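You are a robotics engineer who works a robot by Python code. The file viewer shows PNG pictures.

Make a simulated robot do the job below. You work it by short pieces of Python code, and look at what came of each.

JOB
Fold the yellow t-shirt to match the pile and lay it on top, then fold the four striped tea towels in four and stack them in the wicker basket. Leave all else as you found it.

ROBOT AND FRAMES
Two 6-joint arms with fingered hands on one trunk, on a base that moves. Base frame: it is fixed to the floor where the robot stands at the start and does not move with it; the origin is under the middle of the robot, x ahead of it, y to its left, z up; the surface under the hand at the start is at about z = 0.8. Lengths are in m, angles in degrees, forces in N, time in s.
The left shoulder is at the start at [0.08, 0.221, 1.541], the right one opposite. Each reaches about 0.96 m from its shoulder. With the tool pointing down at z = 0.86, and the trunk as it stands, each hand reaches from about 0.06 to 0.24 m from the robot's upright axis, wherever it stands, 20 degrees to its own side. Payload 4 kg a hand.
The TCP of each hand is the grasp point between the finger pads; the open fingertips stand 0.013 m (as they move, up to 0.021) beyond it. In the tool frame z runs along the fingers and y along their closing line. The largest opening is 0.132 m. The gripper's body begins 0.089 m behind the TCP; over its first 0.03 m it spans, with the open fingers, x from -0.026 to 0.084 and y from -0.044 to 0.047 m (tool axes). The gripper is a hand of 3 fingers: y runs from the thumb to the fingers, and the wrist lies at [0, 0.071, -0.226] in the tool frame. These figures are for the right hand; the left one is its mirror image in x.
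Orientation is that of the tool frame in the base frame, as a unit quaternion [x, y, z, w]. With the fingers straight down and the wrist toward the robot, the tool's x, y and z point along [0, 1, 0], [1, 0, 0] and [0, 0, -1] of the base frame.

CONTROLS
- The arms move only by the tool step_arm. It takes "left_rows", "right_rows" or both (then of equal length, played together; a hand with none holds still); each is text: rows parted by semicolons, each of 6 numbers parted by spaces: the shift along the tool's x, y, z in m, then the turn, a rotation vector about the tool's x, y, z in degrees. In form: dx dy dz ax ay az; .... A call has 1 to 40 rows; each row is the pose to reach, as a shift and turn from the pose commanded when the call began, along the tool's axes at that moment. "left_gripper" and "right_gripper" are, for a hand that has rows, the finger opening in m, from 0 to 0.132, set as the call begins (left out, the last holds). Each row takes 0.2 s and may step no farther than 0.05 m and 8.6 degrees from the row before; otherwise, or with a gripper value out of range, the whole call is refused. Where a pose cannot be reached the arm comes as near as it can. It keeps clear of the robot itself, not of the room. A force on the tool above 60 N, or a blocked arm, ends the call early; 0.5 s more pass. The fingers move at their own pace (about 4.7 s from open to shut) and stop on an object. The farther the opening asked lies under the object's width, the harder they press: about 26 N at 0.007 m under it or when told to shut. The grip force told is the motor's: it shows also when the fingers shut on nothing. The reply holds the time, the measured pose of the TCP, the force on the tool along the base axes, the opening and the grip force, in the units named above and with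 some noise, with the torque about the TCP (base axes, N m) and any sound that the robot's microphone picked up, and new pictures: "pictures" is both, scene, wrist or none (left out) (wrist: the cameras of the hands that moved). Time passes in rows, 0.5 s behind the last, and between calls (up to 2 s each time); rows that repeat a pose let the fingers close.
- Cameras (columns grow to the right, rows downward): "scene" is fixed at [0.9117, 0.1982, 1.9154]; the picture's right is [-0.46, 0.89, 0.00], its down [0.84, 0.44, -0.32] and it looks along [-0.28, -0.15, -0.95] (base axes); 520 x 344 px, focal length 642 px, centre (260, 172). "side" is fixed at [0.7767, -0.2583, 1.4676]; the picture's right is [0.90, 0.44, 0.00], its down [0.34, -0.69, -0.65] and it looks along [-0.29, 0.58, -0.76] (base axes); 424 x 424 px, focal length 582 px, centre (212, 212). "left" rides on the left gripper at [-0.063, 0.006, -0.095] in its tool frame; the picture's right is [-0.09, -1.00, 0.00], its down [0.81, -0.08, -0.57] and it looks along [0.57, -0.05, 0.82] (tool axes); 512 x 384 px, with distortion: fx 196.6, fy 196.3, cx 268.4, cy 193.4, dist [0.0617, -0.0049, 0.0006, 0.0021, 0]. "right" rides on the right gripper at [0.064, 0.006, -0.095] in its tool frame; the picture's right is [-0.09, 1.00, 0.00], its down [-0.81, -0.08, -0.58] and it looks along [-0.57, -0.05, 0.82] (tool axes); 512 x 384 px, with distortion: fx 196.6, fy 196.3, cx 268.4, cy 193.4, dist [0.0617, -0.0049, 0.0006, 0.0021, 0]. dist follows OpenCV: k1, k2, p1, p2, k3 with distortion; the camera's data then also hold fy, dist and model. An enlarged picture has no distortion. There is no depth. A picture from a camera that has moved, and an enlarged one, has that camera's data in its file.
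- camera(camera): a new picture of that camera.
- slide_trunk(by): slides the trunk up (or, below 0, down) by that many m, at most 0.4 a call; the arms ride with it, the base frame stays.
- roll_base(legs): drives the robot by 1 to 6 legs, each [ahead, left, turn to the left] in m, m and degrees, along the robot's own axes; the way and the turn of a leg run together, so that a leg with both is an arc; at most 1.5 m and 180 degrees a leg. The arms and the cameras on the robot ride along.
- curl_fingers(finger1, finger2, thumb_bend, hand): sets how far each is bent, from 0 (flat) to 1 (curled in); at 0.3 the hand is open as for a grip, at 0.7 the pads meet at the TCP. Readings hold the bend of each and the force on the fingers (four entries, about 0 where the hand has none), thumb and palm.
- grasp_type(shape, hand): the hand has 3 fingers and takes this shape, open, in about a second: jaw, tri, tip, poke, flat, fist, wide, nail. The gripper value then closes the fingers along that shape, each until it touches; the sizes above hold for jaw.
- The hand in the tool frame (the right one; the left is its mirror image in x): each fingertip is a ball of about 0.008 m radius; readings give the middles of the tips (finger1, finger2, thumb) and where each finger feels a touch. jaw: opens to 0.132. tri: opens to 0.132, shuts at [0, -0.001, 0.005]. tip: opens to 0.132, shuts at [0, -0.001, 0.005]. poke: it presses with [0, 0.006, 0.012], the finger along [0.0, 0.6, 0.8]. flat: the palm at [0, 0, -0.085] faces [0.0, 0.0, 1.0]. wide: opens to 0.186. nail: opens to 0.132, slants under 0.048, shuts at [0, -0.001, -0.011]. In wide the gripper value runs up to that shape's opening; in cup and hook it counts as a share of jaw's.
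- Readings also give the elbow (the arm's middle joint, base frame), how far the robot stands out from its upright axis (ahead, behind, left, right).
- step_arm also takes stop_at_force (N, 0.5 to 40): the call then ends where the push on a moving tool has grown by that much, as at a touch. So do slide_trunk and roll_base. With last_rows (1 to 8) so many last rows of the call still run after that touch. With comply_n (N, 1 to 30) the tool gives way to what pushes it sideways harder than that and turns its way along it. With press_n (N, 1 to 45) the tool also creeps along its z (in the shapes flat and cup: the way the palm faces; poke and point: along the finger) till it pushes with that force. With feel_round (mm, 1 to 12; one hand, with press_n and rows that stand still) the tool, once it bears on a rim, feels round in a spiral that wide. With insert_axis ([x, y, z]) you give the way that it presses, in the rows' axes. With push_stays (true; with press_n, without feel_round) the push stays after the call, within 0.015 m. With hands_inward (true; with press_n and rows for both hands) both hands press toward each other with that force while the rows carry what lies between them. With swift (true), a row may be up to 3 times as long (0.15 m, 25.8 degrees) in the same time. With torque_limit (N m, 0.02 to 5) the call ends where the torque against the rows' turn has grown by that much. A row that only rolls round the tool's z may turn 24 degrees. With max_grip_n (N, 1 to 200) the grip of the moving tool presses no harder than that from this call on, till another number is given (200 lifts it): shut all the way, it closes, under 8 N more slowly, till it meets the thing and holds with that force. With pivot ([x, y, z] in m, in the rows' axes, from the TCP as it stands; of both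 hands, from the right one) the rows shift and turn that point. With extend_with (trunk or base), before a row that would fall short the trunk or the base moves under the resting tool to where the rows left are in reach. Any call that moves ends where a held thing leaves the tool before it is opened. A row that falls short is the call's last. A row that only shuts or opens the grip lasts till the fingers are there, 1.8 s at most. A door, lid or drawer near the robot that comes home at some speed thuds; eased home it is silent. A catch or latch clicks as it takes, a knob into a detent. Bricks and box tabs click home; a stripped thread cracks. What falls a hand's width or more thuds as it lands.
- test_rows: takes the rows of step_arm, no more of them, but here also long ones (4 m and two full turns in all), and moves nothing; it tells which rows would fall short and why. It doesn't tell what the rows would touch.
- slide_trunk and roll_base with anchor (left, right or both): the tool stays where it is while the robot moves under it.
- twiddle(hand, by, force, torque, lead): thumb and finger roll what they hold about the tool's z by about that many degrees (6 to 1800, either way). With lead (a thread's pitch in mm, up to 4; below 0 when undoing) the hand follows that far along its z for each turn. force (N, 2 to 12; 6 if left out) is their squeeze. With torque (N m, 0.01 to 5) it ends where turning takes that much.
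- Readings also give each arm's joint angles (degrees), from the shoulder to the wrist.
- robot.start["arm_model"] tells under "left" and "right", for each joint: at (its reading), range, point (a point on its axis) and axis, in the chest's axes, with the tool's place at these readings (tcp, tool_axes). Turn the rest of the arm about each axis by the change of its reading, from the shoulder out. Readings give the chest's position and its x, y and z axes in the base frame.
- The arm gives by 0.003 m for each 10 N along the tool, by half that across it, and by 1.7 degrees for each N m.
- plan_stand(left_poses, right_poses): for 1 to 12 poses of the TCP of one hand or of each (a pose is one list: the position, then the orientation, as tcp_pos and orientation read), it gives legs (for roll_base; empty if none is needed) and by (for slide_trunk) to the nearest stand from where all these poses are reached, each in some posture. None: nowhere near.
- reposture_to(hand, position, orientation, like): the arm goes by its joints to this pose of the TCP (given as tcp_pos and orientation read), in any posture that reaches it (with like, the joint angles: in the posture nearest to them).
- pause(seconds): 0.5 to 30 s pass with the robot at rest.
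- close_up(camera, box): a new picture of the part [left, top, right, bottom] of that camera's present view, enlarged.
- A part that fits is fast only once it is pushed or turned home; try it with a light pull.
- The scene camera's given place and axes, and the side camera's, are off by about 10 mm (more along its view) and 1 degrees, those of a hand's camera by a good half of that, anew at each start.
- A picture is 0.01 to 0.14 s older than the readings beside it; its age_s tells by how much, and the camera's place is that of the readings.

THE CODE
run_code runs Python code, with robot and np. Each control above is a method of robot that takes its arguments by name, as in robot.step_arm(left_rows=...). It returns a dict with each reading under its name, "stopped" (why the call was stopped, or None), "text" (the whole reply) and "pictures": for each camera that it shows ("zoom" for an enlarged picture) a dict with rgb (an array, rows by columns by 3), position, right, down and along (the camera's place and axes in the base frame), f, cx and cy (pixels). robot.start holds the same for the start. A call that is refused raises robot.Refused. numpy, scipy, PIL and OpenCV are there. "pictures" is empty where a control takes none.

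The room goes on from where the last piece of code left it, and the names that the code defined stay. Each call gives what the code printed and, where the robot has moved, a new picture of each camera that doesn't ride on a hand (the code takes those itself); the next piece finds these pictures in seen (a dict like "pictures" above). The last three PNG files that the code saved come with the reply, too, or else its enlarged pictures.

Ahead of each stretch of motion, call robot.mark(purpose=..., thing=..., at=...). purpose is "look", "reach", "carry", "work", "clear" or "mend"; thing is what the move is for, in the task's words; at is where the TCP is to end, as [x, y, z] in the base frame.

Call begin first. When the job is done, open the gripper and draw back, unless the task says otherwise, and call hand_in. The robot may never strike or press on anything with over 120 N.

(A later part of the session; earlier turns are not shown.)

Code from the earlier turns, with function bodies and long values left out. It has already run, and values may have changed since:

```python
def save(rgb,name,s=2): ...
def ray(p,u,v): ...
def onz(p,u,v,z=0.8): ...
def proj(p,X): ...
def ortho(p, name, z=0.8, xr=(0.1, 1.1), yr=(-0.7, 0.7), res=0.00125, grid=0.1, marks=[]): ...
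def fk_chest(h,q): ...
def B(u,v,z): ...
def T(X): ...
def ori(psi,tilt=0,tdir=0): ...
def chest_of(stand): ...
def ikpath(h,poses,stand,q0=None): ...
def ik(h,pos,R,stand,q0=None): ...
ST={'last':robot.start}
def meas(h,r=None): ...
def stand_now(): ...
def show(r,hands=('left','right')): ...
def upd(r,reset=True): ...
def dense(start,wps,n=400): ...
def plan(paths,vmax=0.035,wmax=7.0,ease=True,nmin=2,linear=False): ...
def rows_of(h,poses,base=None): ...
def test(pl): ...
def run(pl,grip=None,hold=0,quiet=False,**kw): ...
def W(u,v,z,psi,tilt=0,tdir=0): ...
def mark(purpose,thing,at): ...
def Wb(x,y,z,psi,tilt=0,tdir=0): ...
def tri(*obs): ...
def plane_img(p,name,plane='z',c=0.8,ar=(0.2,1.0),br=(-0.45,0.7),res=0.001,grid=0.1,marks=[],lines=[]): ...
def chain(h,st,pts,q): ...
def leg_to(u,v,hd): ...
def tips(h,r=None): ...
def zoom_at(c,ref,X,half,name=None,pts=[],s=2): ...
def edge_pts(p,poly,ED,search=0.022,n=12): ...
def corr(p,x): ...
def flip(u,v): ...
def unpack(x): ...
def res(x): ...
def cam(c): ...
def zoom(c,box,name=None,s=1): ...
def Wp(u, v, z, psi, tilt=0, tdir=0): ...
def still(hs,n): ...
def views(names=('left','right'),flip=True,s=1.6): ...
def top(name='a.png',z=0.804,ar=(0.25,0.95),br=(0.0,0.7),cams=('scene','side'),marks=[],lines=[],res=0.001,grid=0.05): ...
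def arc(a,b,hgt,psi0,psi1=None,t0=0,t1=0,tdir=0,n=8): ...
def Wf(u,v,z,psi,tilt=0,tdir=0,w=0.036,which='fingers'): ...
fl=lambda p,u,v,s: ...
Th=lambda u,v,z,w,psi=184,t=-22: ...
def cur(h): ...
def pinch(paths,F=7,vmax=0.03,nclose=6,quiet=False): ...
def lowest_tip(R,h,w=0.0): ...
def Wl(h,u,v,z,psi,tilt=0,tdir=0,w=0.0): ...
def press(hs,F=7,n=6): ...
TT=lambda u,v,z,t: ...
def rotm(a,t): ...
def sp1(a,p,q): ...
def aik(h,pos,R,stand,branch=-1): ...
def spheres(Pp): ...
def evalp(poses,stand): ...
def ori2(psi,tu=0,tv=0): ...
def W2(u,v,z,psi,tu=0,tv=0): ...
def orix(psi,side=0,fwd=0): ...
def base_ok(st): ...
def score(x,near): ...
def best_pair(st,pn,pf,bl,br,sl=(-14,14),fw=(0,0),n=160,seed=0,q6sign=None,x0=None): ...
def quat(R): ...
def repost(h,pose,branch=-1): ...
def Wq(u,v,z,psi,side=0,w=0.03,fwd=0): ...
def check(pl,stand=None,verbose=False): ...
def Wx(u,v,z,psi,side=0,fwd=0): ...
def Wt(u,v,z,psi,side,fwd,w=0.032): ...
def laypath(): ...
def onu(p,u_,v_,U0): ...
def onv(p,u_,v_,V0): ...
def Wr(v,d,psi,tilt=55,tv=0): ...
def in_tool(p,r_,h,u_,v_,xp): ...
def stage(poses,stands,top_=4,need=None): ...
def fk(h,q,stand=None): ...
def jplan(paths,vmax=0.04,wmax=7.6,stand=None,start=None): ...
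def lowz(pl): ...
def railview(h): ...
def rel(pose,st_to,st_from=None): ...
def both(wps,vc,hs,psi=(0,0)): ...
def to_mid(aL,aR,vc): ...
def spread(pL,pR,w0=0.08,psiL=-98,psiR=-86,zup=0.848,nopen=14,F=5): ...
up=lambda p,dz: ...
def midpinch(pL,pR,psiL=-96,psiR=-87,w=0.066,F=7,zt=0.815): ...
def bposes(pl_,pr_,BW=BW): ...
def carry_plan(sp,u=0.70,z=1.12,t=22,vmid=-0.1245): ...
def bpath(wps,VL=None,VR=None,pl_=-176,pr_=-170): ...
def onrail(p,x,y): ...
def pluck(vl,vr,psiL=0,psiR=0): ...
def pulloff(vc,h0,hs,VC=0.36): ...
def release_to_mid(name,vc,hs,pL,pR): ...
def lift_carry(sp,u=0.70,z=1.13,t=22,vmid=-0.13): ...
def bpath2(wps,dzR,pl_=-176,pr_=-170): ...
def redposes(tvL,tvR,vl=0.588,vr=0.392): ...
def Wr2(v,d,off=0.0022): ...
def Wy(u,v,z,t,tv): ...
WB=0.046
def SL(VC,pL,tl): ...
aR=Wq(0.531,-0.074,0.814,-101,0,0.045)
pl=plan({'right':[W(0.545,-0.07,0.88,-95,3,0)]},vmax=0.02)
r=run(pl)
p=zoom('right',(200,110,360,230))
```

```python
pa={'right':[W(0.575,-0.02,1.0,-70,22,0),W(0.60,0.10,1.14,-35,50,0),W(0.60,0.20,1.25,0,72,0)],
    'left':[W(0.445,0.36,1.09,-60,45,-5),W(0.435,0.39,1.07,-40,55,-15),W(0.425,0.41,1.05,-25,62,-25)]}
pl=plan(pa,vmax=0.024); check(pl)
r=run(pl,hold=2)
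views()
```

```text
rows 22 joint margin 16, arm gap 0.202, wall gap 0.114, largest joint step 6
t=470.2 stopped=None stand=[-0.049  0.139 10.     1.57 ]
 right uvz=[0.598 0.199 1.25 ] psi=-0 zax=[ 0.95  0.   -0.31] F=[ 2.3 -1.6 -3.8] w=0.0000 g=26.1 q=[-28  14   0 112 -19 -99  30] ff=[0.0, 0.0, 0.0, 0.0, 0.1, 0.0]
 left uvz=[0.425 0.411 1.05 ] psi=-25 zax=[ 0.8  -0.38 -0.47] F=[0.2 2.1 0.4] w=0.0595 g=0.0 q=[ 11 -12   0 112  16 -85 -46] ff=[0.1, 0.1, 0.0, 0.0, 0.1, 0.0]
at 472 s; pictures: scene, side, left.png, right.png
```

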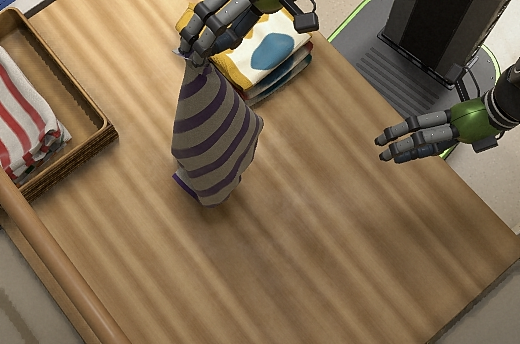

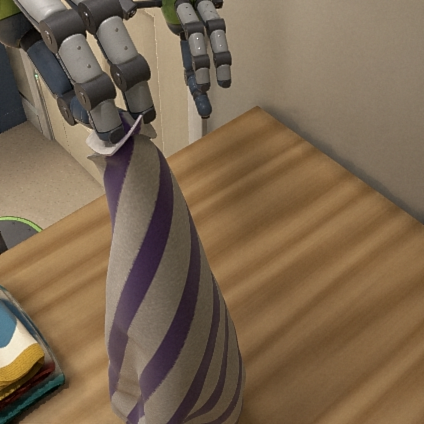

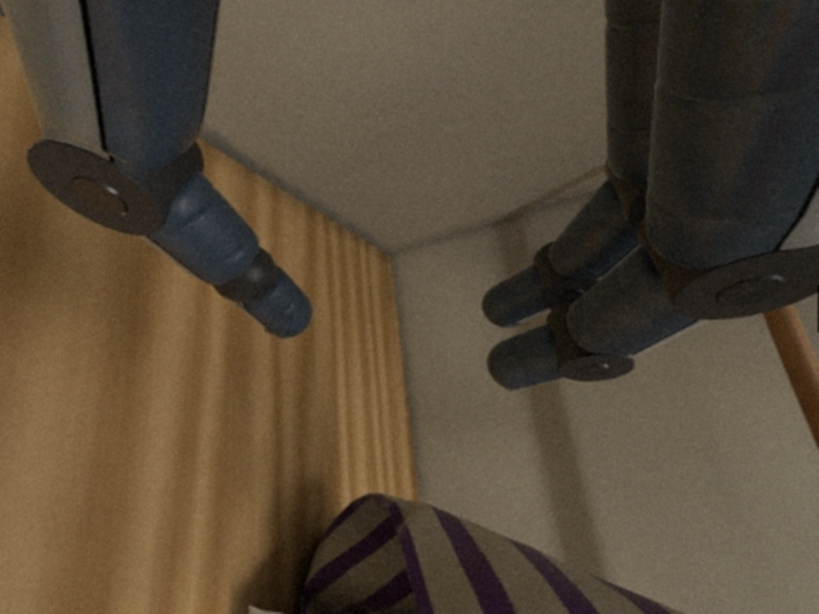

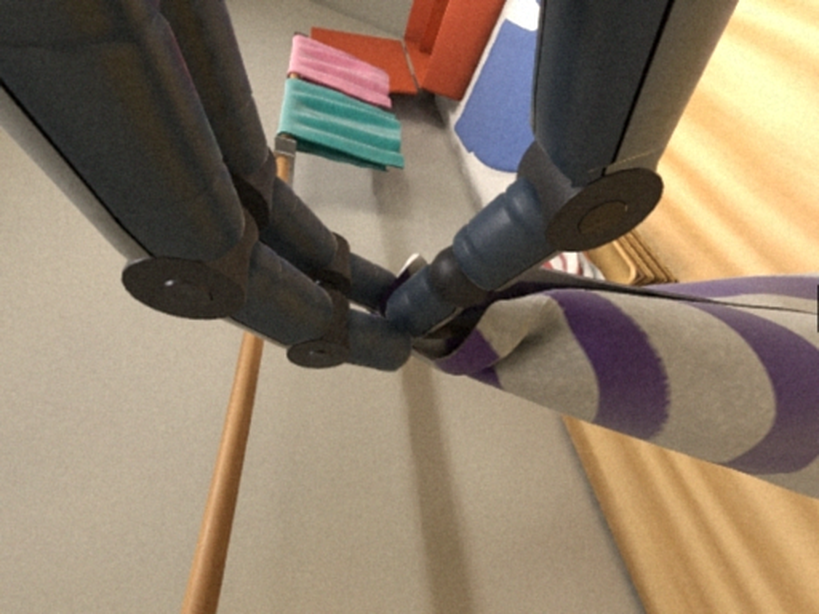

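```python
ST['zp']=zoom('scene',(150,30,290,220),'z1.png',2.6)
p=zoom('left',(170,0,400,110)); ST['zl']=p; save(np.rot90(p['rgb'][::-1,::-1],1).copy(),'z2.png',1.8)
p=zoom('right',(0,40,260,240)); ST['zr']=p; save(np.rot90(p['rgb'][::-1,::-1],-1).copy(),'z3.png',1.8)
```

```text
at 472 s; pictures: z1.png, z2.png, z3.png
```

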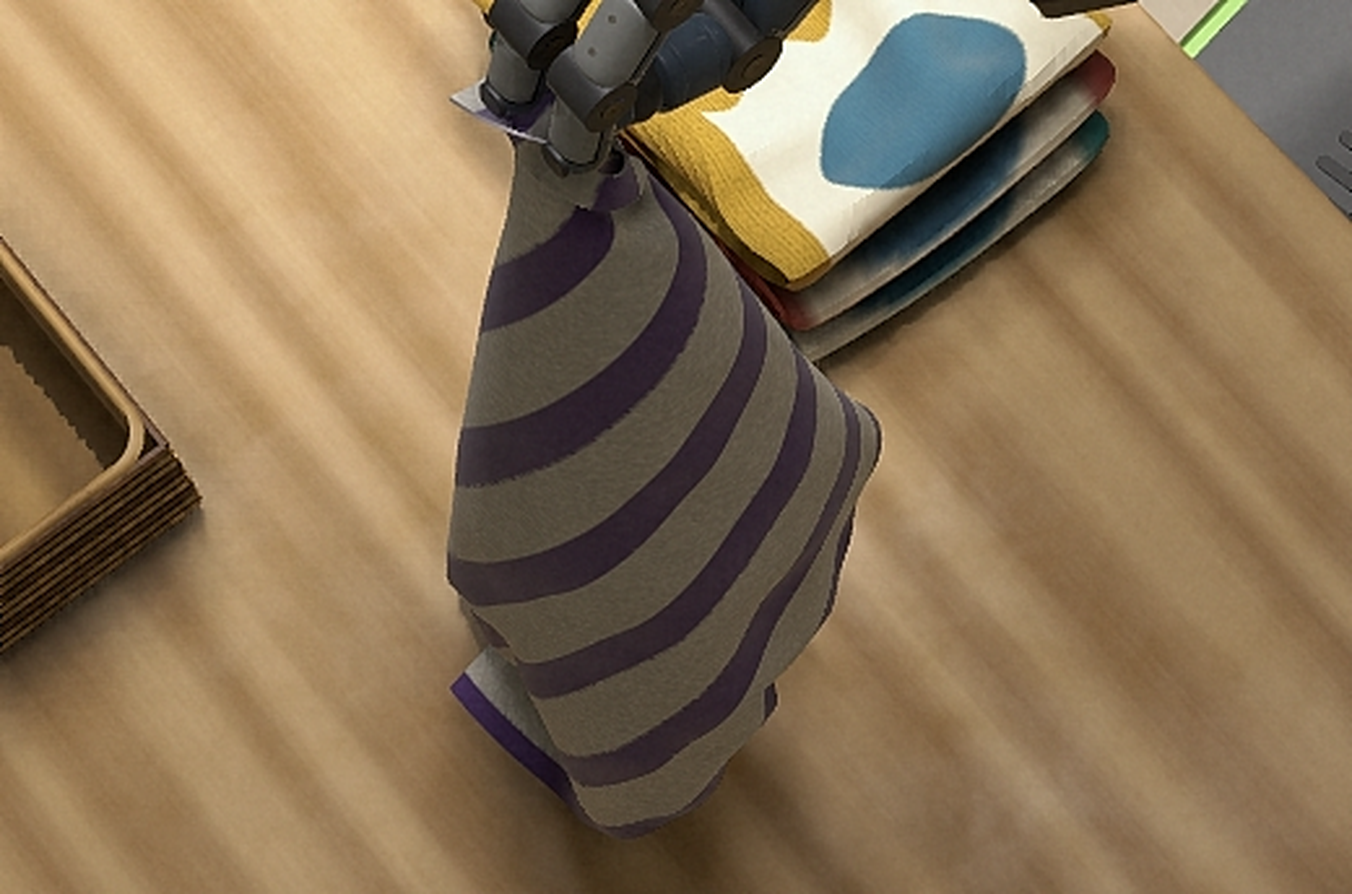

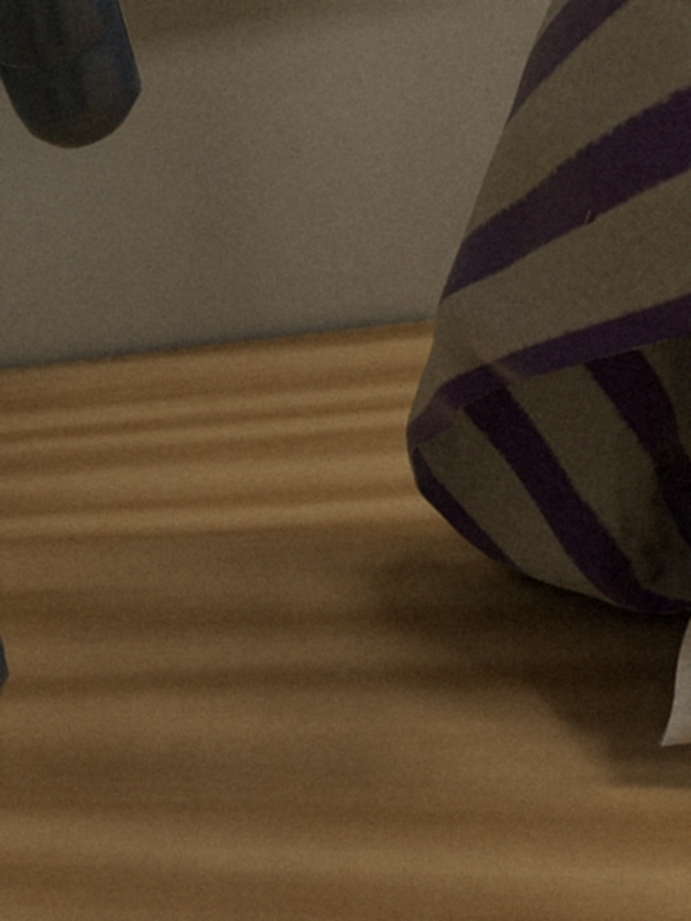

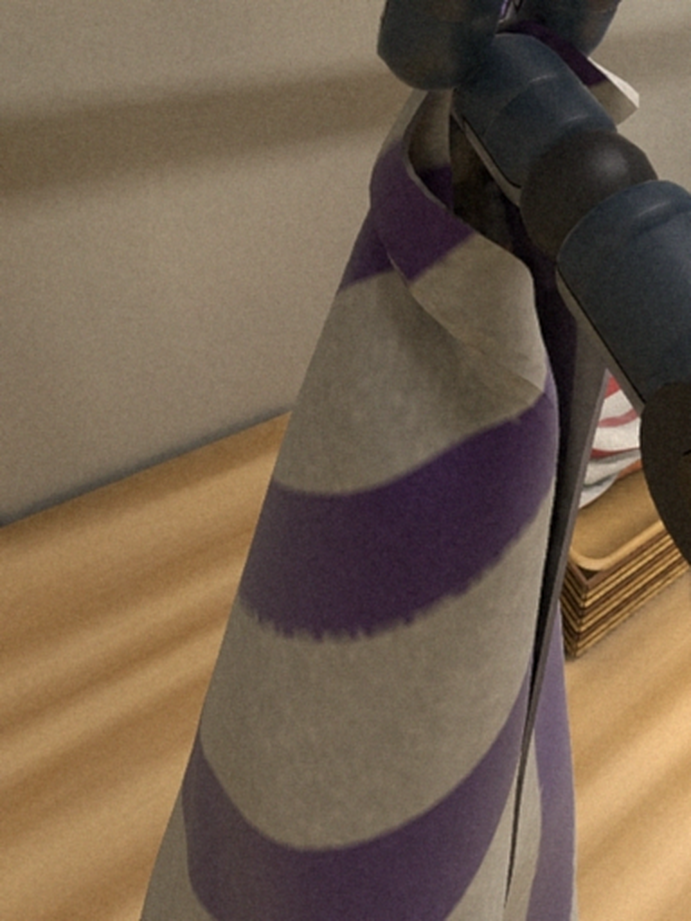

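```python
for cand in (W(0.38,0.22,1.04,80,70,-5),W(0.38,0.2,1.04,70,72,-10),W(0.37,0.2,1.03,75,65,-5),W(0.38,0.18,1.02,80,75,-10)):
    e=evalp({'left':cand,'right':cur('right')},stand_now()); print(np.round(e[:3],3),np.round(e[3]['left']))
for d in (0.24,0.26,0.28):
    o,dr=ray(ST['zp'],878/2.6,435/2.6); g=meas('right')[0]
    b=dr@(o-g); c=(o-g)@(o-g)-d*d; t=-b+np.sqrt(b*b-c); print(d,np.round(T(o+t*dr),3))
```

```text
[15.616  0.108  0.188] [-29. -27.   0. 107.  70. -29.  23.]
[15.616  0.094  0.19 ] [-29. -26.   0. 106.  68. -34.  17.]
[15.616  0.091  0.177] [-34. -26.   0. 109.  50. -30.  42.]
[15.616  0.106  0.184] [-34. -23.   0.  97.  97. -26.  -4.]
0.24 [0.536 0.246 1.023]
0.26 [0.531 0.24  1.002]
0.28 [0.525 0.233 0.982]
at 472 s; pictures: none, as the robot has not moved
```

```python
g=W(0.39,0.22,1.04,72,64,-8)
pl=jplan({'left':[g]}); check(pl); print(lowz(pl))
mark('reach','purple tea towel',B(0.53,0.19,1.0))
r=run(pl)
views(('left',),flip=False,s=2)
```

```text
rows 15 joint margin 16, arm gap 0.108, wall gap 0.119, largest joint step 7
{'left': (np.float64(1.04), np.float64(0.447))}
t=475.8 stopped=None stand=[-0.049  0.139 10.     1.57 ]
 left uvz=[0.39 0.22 1.04] psi=78 zax=[ 0.89 -0.12 -0.44] F=[-0.5  3.   1. ] w=0.0595 g=0.1 q=[-25 -24   0 110  55 -42  35] ff=[0.0, 0.0, 0.1, 0.0, 0.1, 0.0]
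at 476 s; pictures: scene, side, left.png
```

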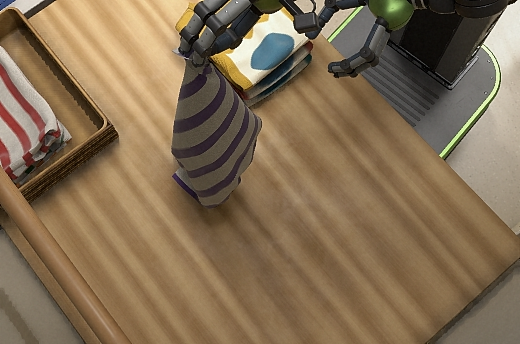

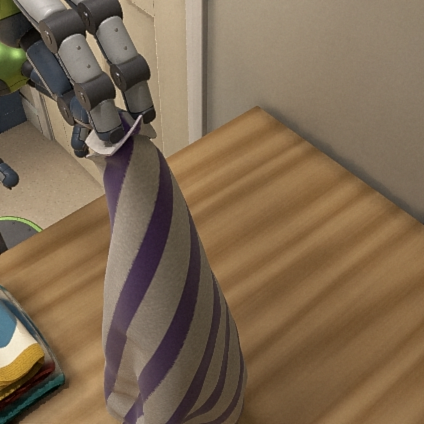

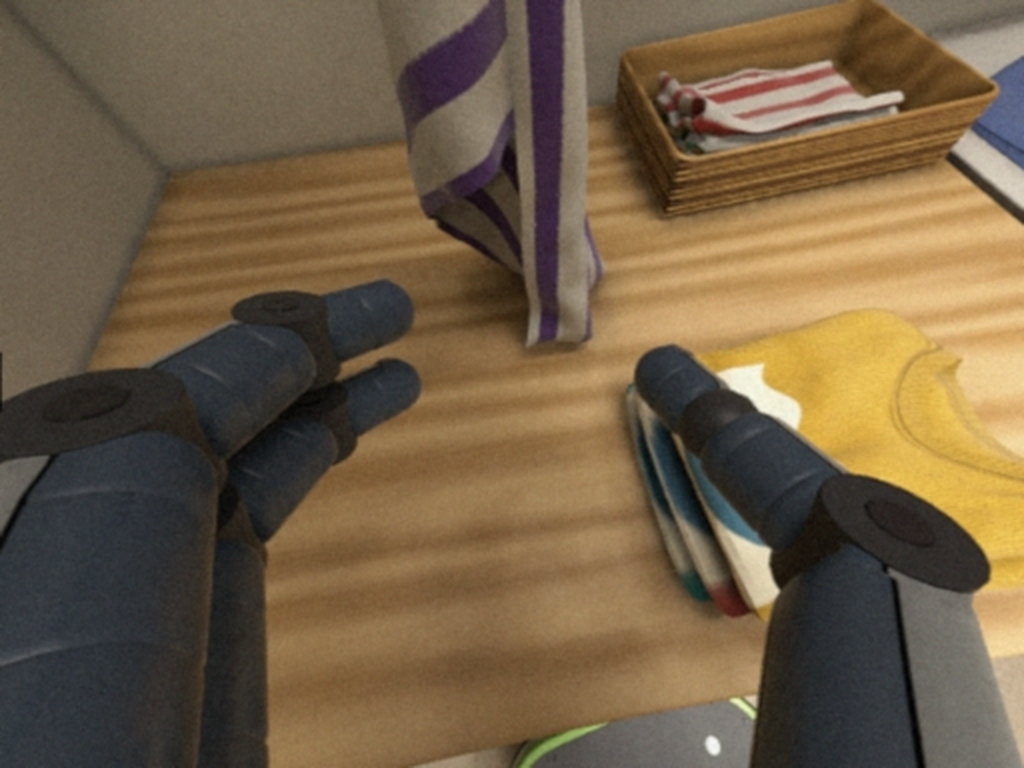

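```python
ST['zl2']=zoom('left',(170,0,340,190),'z1.png',2)
ST['zs2']=zoom('side',(60,224,260,424),'z2.png',2)
```

```text
at 476 s; pictures: z1.png, z2.png
```

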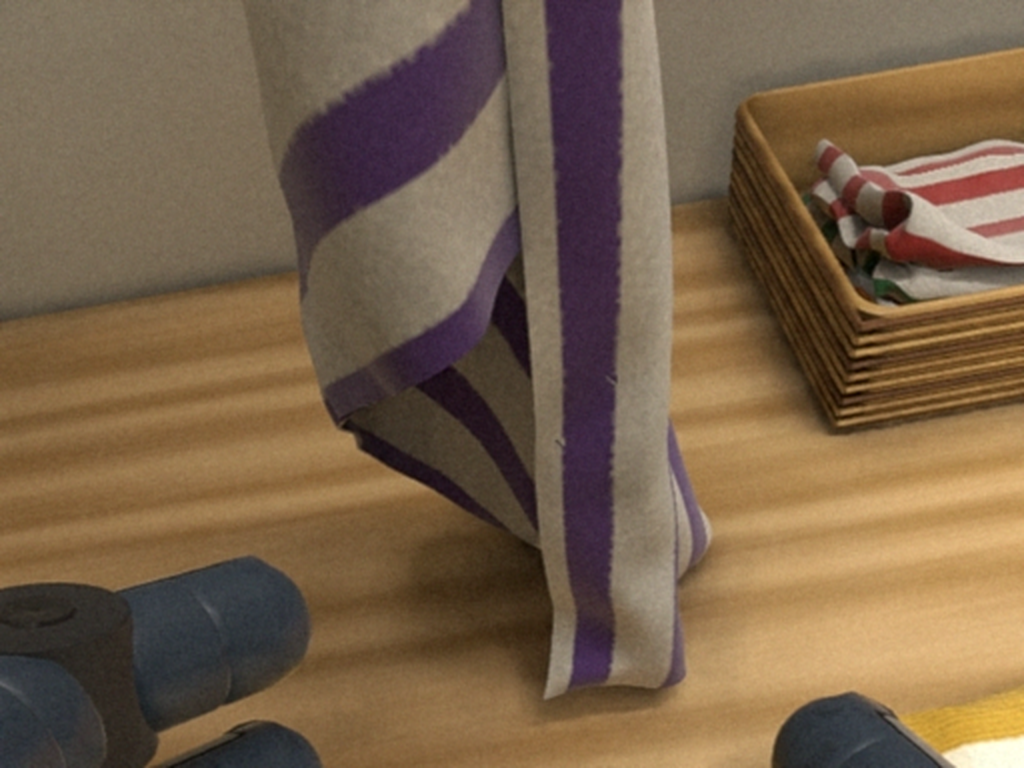

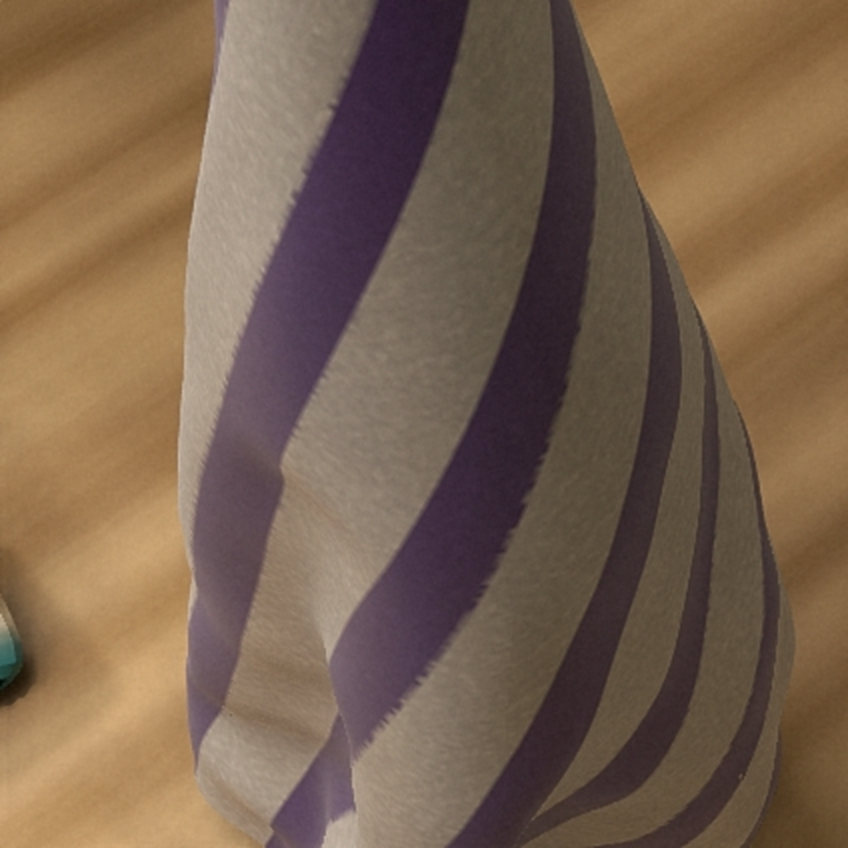

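```python
L2=ST['zl2']
print('C',np.round(T(onz(L2,546/2,698/2,0.806)),3),'hem',np.round(T(onz(L2,660/2,687/2,0.806)),3),'D',np.round(T(onz(ST['zp'],450/2.6,687/2.6,0.806)),3))
rg=np.random.default_rng(0)
def pick1(st,c,ang,sp=0.205,n=250):
    d=np.array([np.cos(np.radians(ang)),np.sin(np.radians(ang))]); pn=np.array(c)-d*sp/2; pf=np.array(c)+d*sp/2
    lo=np.array([ang+90-14,ang+90-14,-18,-18.]); hi=np.array([ang+90+14,ang+90+14,18,18.])
    def f(x):
        m_,g,wl,Q=evalp({'left':Wq(*pn,0.835,x[0],x[2],0.05),'right':Wq(*pf,0.835,x[1],x[3],0.05)},st)
        return min(m_/400,g+0.01,wl),m_,g
    x=(lo+hi)/2; b=f(x)
    for it in range(n):
        y=np.clip(x+(hi-lo)*rg.normal(size=4)*0.3*(1-it/(n*1.05)),lo,hi); s=f(y)
        if s[0]>b[0]: x,b=y,s
    return np.round(b,3),np.round(x)
for st in ((0.2,0.17,30,1.57),(0.25,0.15,30,1.57),(0.25,0.12,45,1.57),(0.2,0.17,45,1.57)):
    for c,ang in (((0.60,0.37),-10),((0.60,0.37),-20),((0.66,0.33),0)):
        print(st,round(base_ok(st),3),c,ang,pick1(st,c,ang,n=80))
```

```text
C [0.561 0.216 0.806] hem [0.556 0.162 0.806] D [0.676 0.153 0.806]
(0.2, 0.17, 30, 1.57) 0.029 (0.6, 0.37) -10 (array([ 0.059, 23.625,  0.049]), array([ 66.,  94., -18., -11.]))
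(0.2, 0.17, 30, 1.57) 0.029 (0.6, 0.37) -20 (array([ 0.051, 20.342,  0.049]), array([ 82.,  84., -18., -18.]))
(0.2, 0.17, 30, 1.57) 0.029 (0.66, 0.33) 0 (array([ 0.058, 23.315,  0.048]), array([ 92., 104., -18., -12.]))
(0.25, 0.15, 30, 1.57) -0.021 (0.6, 0.37) -10 (array([ 0.052, 20.886,  0.046]), array([ 66.,  94., -18., -18.]))
(0.25, 0.15, 30, 1.57) -0.021 (0.6, 0.37) -20 (array([ 0.041, 16.594,  0.034]), array([82., 84., 11.,  8.]))
(0.25, 0.15, 30, 1.57) -0.021 (0.66, 0.33) 0 (array([ 0.062, 24.978,  0.052]), array([104., 103., -18.,  -8.]))
(0.25, 0.12, 45, 1.57) -0.067 (0.6, 0.37) -10 (array([ 0.039, 15.72 ,  0.057]), array([78., 91., -0., 17.]))
(0.25, 0.12, 45, 1.57) -0.067 (0.6, 0.37) -20 (array([ 0.029, 11.781,  0.062]), array([67., 84., -1., 18.]))
(0.25, 0.12, 45, 1.57) -0.067 (0.66, 0.33) 0 (array([ 0.042, 16.952,  0.034]), array([104.,  80.,   3.,   6.]))
(0.2, 0.17, 45, 1.57) -0.017 (0.6, 0.37) -10 (array([ 0.053, 21.064,  0.046]), array([ 68.,  94., -18., -18.]))
(0.2, 0.17, 45, 1.57) -0.017 (0.6, 0.37) -20 (array([ 0.033, 13.185,  0.068]), array([78., 84., -2., 18.]))
(0.2, 0.17, 45, 1.57) -0.017 (0.66, 0.33) 0 (array([ 0.065, 26.044,  0.055]), array([ 88., 104., -18.,  -4.]))
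at 476 s; pictures: none, as the robot has not moved
```

```python
gR=W(0.62,0.20,1.385,32,86,32); gL=W(0.49,0.34,0.99,42,70,-48)
pl=jplan({'left':[gL],'right':[gR]},vmax=0.022); check(pl); print(lowz(pl))
for g in (W(0.57,0.23,0.96,40,70,-50),W(0.58,0.23,0.96,10,70,-80)):
    e=evalp({'left':g,'right':gR},stand_now()); print(np.round(e[:3],3),np.round(e[3]['left']),np.round(e[3]['right']))
```

```text
rows 13 joint margin 10, arm gap 0.114, wall gap 0.049, largest joint step 8
{'left': (np.float64(0.951), np.float64(0.49)), 'right': (np.float64(1.253), np.float64(0.622))}
[-5.894  0.256  0.156] [ -2.  37.   0.  12.  72. -87. -28.] [-12.  18.   0. 124.   7. -96.  -6.]
[-31.846   0.223   0.143] [  -3.   44.    0.   12.   53. -111.  -33.] [-12.  18.   0. 124.   7. -96.  -6.]
at 476 s; pictures: none, as the robot has not moved
```

```python
out=[]
for bu in (0.54,0.57,0.60):
  for bv in (0.2,0.26,0.32):
    for yaw in (30,45,60):
      for tr in (80,90,98):
        gR=W(bu,bv,1.385,yaw,tr,yaw)
        c,s=np.cos(np.radians(yaw)),np.sin(np.radians(yaw)); off=np.array([[c,-s],[s,c]])@np.array([-0.035,-0.005])
        for tl in (55,65):
            a=-93+yaw
            g=W(bu+off[0],bv+off[1],0.965,a+90,tl,a)
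            e=evalp({'left':g,'right':gR},stand_now())
            out.append((round(min(e[0],e[2]*400)),bu,bv,yaw,tr,tl,np.round(e[3]['left']).astype(int).tolist(),np.round(e[3]['right']).astype(int).tolist()))
out.sort(key=lambda o:-o[0])
for o in out[:10]: print(o)
```

```text
(33, 0.6, 0.32, 60, 98, 55, [-1, 21, 0, 51, 66, -80, 9], [-14, 20, 0, 109, 31, -80, -27])
(32, 0.57, 0.32, 60, 98, 55, [0, 15, 0, 60, 65, -82, 12], [-15, 17, 0, 115, 29, -81, -25])
(32, 0.57, 0.32, 60, 98, 65, [1, 15, 0, 53, 73, -81, -3], [-15, 17, 0, 115, 29, -81, -25])
(31, 0.6, 0.26, 60, 98, 55, [-8, 20, 0, 53, 67, -74, 13], [-6, 18, 0, 113, 36, -84, -31])
(28, 0.57, 0.26, 60, 98, 55, [-8, 14, 0, 62, 66, -76, 15], [-8, 14, 0, 119, 35, -85, -29])
(28, 0.57, 0.26, 60, 98, 65, [-6, 14, 0, 56, 75, -74, 0], [-8, 14, 0, 119, 35, -85, -29])
(28, 0.6, 0.26, 60, 98, 65, [-7, 20, 0, 46, 76, -73, -3], [-6, 18, 0, 113, 36, -84, -31])
(27, 0.54, 0.32, 60, 98, 55, [0, 10, 0, 67, 65, -84, 13], [-17, 14, 0, 120, 28, -81, -23])
(27, 0.54, 0.32, 60, 98, 65, [2, 10, 0, 61, 73, -82, -1], [-17, 14, 0, 120, 28, -81, -23])
(27, 0.6, 0.2, 60, 98, 55, [-15, 20, 0, 52, 68, -68, 15], [1, 16, 0, 116, 42, -88, -35])
at 476 s; pictures: none, as the robot has not moved
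```

```python
gR=W(0.58,0.26,1.385,52,92,52); gL=W(0.455,0.325,1.02,52,60,-38)
pl=plan({'left':[gL],'right':[gR]},vmax=0.02,wmax=5); check(pl); print(lowz(pl))
mark('reach','purple tea towel',B(0.56,0.24,0.965))
r=run(pl,hold=3)
views(('left',),flip=False,s=2)
ST['zp']=zoom('scene',(150,30,320,260),'z1.png',2)
```

```text
rows 14 joint margin 15, arm gap 0.113, wall gap 0.093, largest joint step 6
{'left': (np.float64(1.02), np.float64(0.455)), 'right': (np.float64(1.254), np.float64(0.597))}
t=479.2 stopped=None stand=[-0.049  0.139 10.     1.57 ]
 left uvz=[0.455 0.325 1.02 ] psi=52 zax=[ 0.68 -0.54 -0.5 ] F=[-0.4  1.2 -0.1] w=0.0595 g=0.0 q=[  10    0    0   86   66 -100   12] ff=[0.0, 0.0, 0.1, 0.0, 0.0, 0.0]
 right uvz=[0.58  0.259 1.385] psi=-134 zax=[0.61 0.79 0.03] F=[ 3.2 -2.9 -4.3] w=0.0000 g=26.0 q=[-11  16   0 122  24 -90 -21] ff=[0.0, 0.0, 0.0, 0.0, 0.0, 0.0]
at 481 s; pictures: scene, side, left.png, z1.png
```

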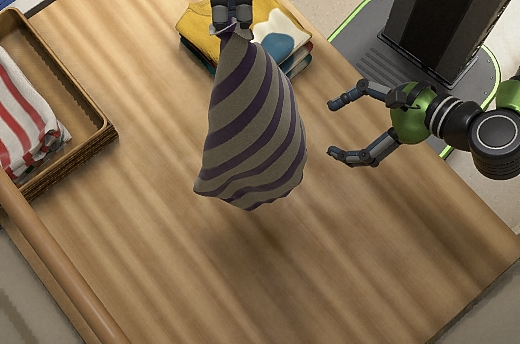

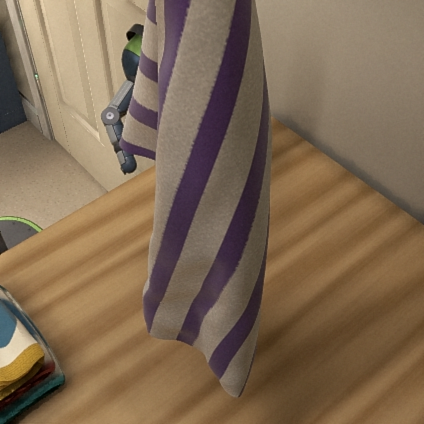

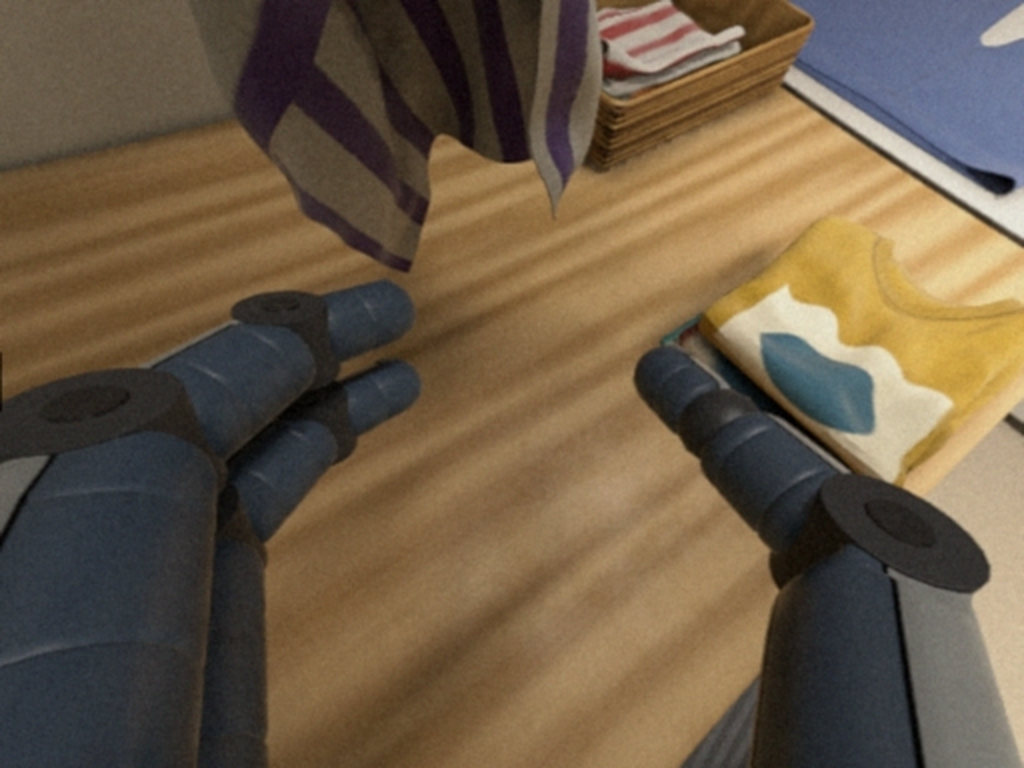

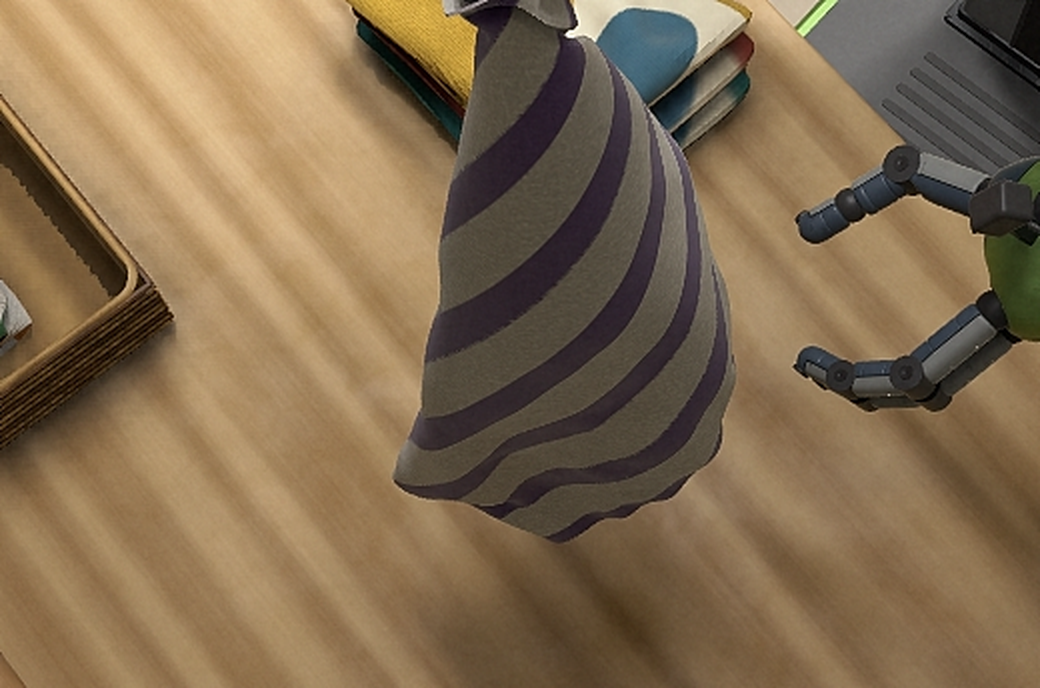

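```python
ST['zs2']=zoom('side',(70,0,250,200),'z1.png',2.2)
ST['zl2']=zoom('left',(100,0,330,150),'z2.png',2)
p=cam('right'); ST['right_pic']=p; save(np.rot90(p['rgb'][::-1,::-1],-1).copy(),'z3.png',2)
```

```text
at 481 s; pictures: z1.png, z2.png, z3.png
```

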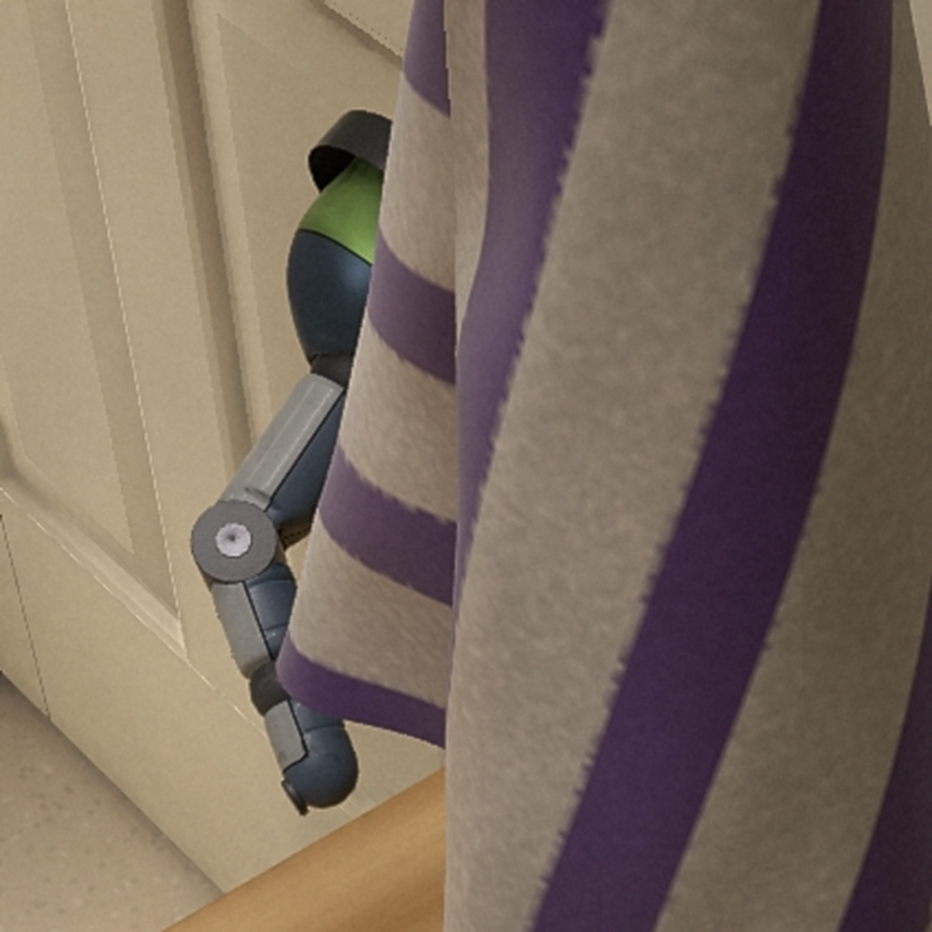

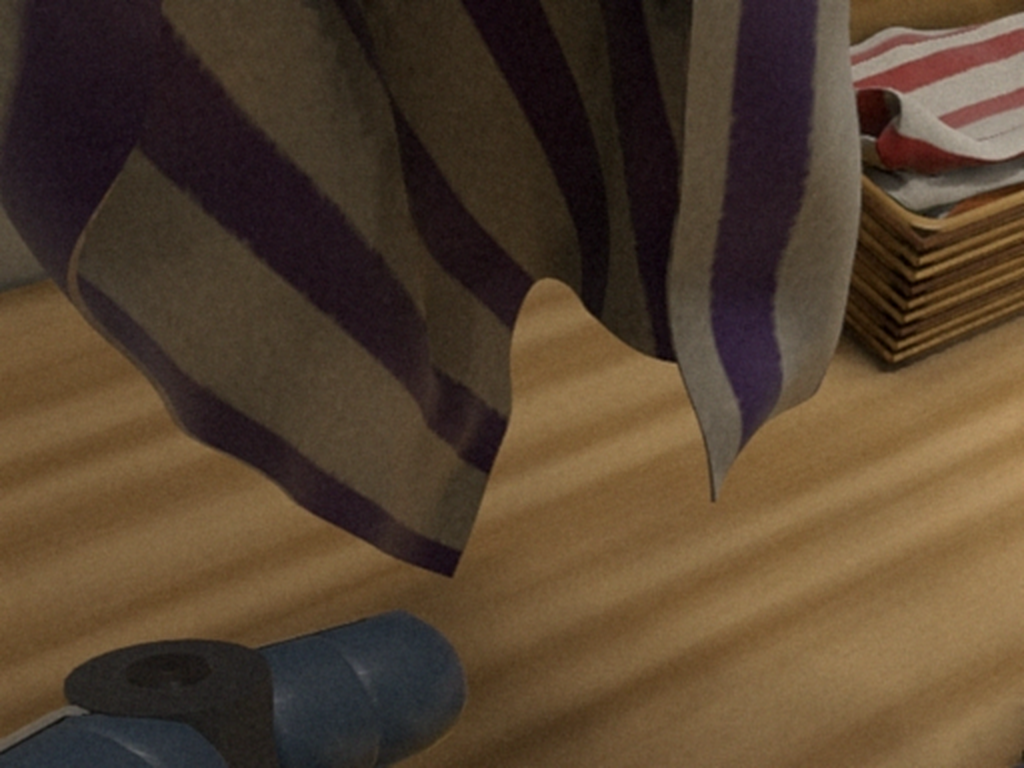

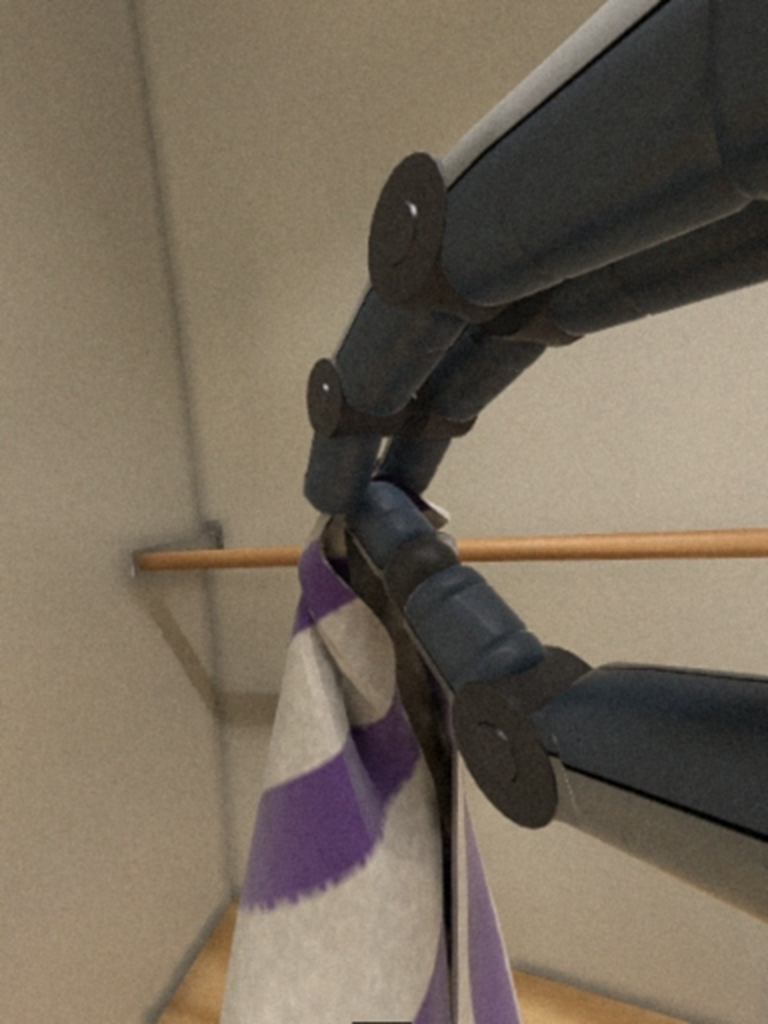

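```python
L2=ST['zl2']; Sd=cam('side'); g=meas('right')[0]
D_,e=tri((L2,453/2,576/2),(Sd,239,397)); print('D',D_,e,np.linalg.norm(B(*D_)-g))
print('hem bump',tri((L2,548/2,279/2),(Sd,203,345)))
print('s5',tri((L2,665/2,360/2),(Sd,184,342)), 's6',tri((L2,810/2,398/2),(Sd,149,333)))
def atdist(p,x,y,d):
    o,dr=ray(p,x,y); b=dr@(o-g); c=(o-g)@(o-g)-d*d; t=-b+np.sqrt(b*b-c); return T(o+t*dr)
for d in (0.445,0.46,0.475): print(d,np.round(atdist(L2,714/2,501/2,d),3),'s7',np.round(atdist(L2,777/2,415/2,d),3),'edge up',np.round(atdist(L2,678/2,362/2,d-0.03),3))
print(T(L2['position']))
```

```text
D [0.654 0.279 0.842] [0.0151, 0.0151] 0.5479655694605265
hem bump (array([0.627, 0.245, 0.961]), [0.0101, 0.0101])
s5 (array([0.605, 0.231, 0.948]), [0.0035, 0.0035]) s6 (array([0.574, 0.209, 0.949]), [0.0007, 0.0007])
0.445 [0.564 0.247 0.94 ] s7 [0.58  0.215 0.942] edge up [0.58  0.248 0.97 ]
0.46 [0.576 0.237 0.925] s7 [0.593 0.204 0.928] edge up [0.596 0.237 0.956]
0.475 [0.588 0.228 0.911] s7 [0.605 0.193 0.915] edge up [0.611 0.227 0.942]
[0.419 0.356 1.117]
at 481 s; pictures: none, as the robot has not moved
```

```python
print('rim',np.round(atdist(ST['zs2'],285/2.2,690/2.2,0.27),3))
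g1=W(0.515,0.295,0.975,38,62,-52)
e=evalp({'left':W(0.575,0.23,0.958,35,60,-55),'right':cur('right')},stand_now()); print(np.round(e[:3],3),np.round(e[3]['left']))
pl=plan({'left':[W(0.48,0.315,0.988,45,61,-45),g1]},vmax=0.02); check(pl)
r=run(pl,grip={'left':0.052})
views(('left',),flip=False,s=2)
ST['zl3']=zoom('left',(170,20,370,220),'z2.png',2)
```

```text
rim [0.506 0.246 1.126]
[-5.894  0.195  0.163] [ -4.  41.   0.  12.  63. -88. -19.]
rows 7 joint margin 14, arm gap 0.246, wall gap 0.089, largest joint step 7
t=482.9 stopped=None stand=[-0.049  0.139 10.     1.57 ]
 left uvz=[0.514 0.295 0.975] psi=38 zax=[ 0.54 -0.69 -0.48] F=[-0.   2.1 -0.4] w=0.0515 g=0.1 q=[   5   19    0   52   63 -101   -6] ff=[0.0, 0.0, 0.2, 0.0, 0.0, 0.0]
at 483 s; pictures: scene, side, left.png, z2.png
```

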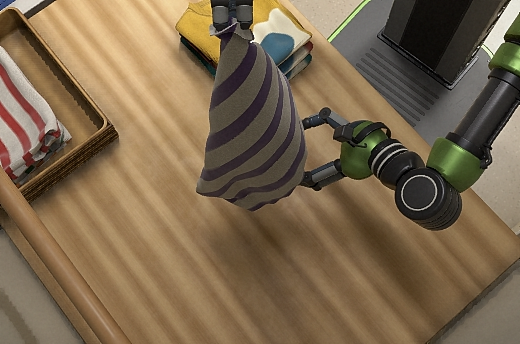

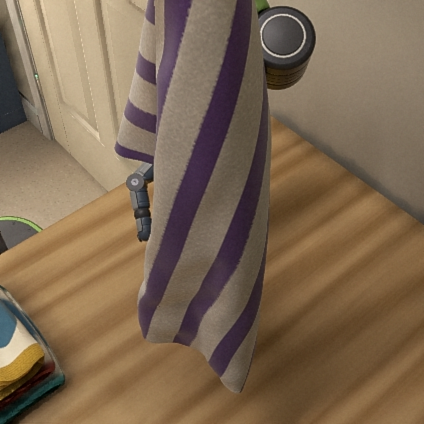

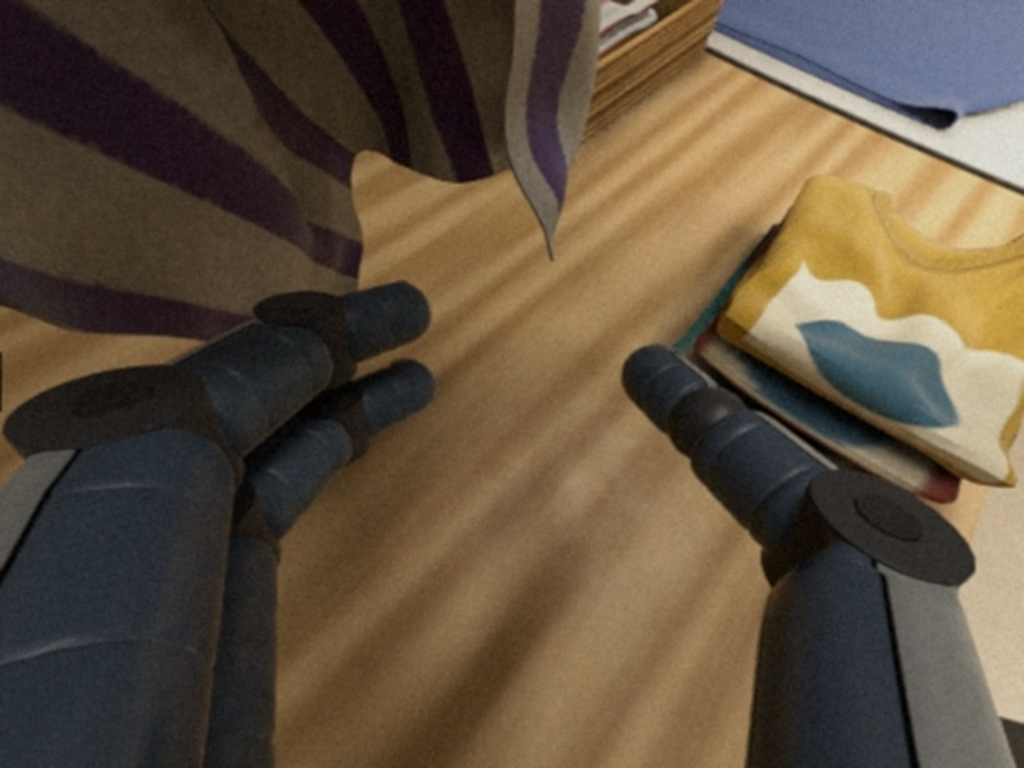

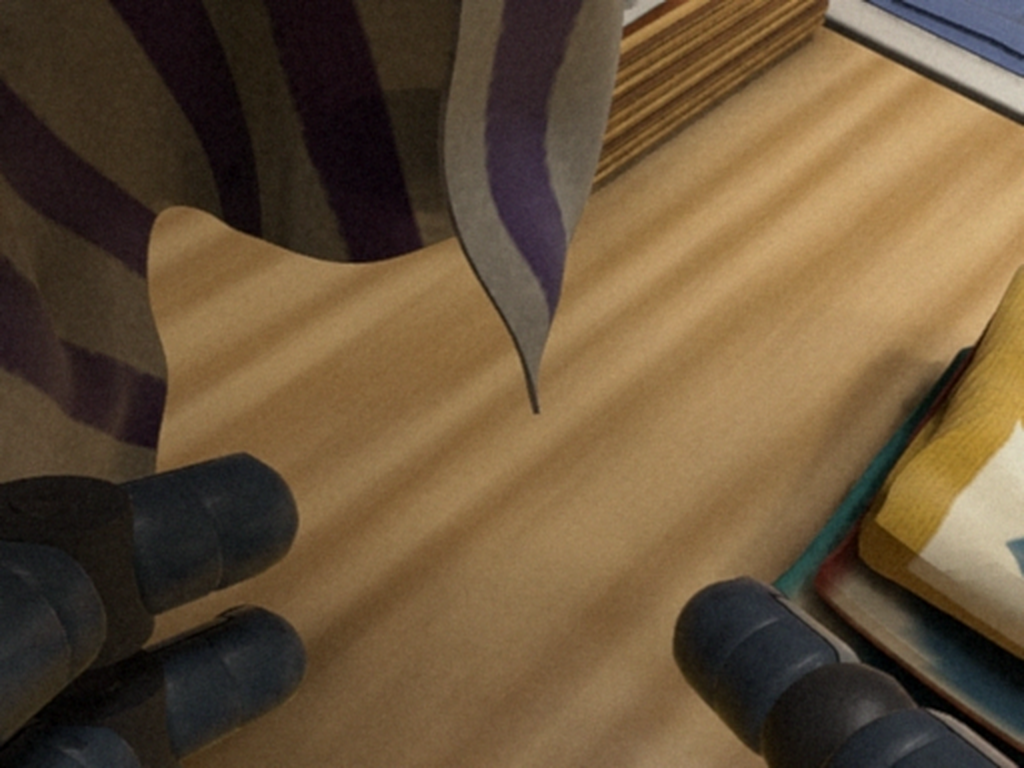

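```python
L3=ST['zl3']; g=meas('right')[0]
print(tri((L2,714/2,501/2),(L3,536/2,412/2)))
for d in (0.445,0.46,0.475): print(d,np.round(atdist(L3,536/2,412/2,d),3),'s7 hem',np.round(atdist(L3,558/2,315/2,d),3),'edge',np.round(atdist(L3,452/2,220/2,d-0.04),3),np.round(atdist(L3,445/2,120/2,d-0.06),3))
Sd=cam('side'); print(tri((L3,385/2,260/2),(Sd,181,342)), tri((L3,243/2,228/2),(Sd,0,0))[0]*0)
for a,t in ((-52,60),(-52,50),(-45,55),(-45,50),(-40,55)):
    for p_ in ((0.565,0.238,0.965),(0.55,0.25,0.97)):
        e=evalp({'left':W(*p_,a+90,t,a),'right':cur('right')},stand_now()); print(a,t,p_,np.round(e[:3],3),np.round(e[3]['left']))
```

```text
(array([0.525, 0.275, 0.992]), [0.0029, 0.0029])
0.445 [0.553 0.231 0.941] s7 hem [0.568 0.206 0.943] edge [0.571 0.24  0.98 ] [0.568 0.245 1.   ]
0.46 [0.561 0.22  0.927] s7 hem [0.577 0.193 0.93 ] edge [0.585 0.225 0.966] [0.585 0.227 0.986]
0.475 [0.569 0.208 0.913] s7 hem [0.585 0.179 0.917] edge [0.598 0.21  0.953] [0.601 0.21  0.973]
(array([0.602, 0.227, 0.949]), [0.001, 0.001]) [0. 0. 0.]
-52 60 (0.565, 0.238, 0.965) [12.62   0.228  0.158] [ -3.  31.   0.  31.  64. -91. -10.]
-52 60 (0.55, 0.25, 0.97) [20.981  0.227  0.146] [ -1.  26.   0.  41.  64. -94.  -7.]
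-52 50 (0.565, 0.238, 0.965) [22.649  0.214  0.176] [ -5.  29.   0.  41.  57. -92.   4.]
-52 50 (0.55, 0.25, 0.97) [19.506  0.215  0.164] [ -3.  25.   0.  48.  57. -95.   6.]
-45 55 (0.565, 0.238, 0.965) [24.637  0.221  0.175] [ -4.  23.   0.  47.  63. -87.   4.]
-45 55 (0.55, 0.25, 0.97) [24.637  0.22   0.163] [ -3.  20.   0.  54.  63. -90.   6.]
-45 50 (0.565, 0.238, 0.965) [24.637  0.213  0.184] [ -6.  24.   0.  50.  60. -88.  11.]
-45 50 (0.55, 0.25, 0.97) [24.302  0.215  0.172] [ -4.  20.   0.  56.  59. -91.  12.]
-40 55 (0.565, 0.238, 0.965) [24.637  0.221  0.183] [ -5.  20.   0.  53.  65. -83.   9.]
-40 55 (0.55, 0.25, 0.97) [24.637  0.22   0.171] [ -4.  17.   0.  59.  64. -86.  10.]
at 483 s; pictures: none, as the robot has not moved
```

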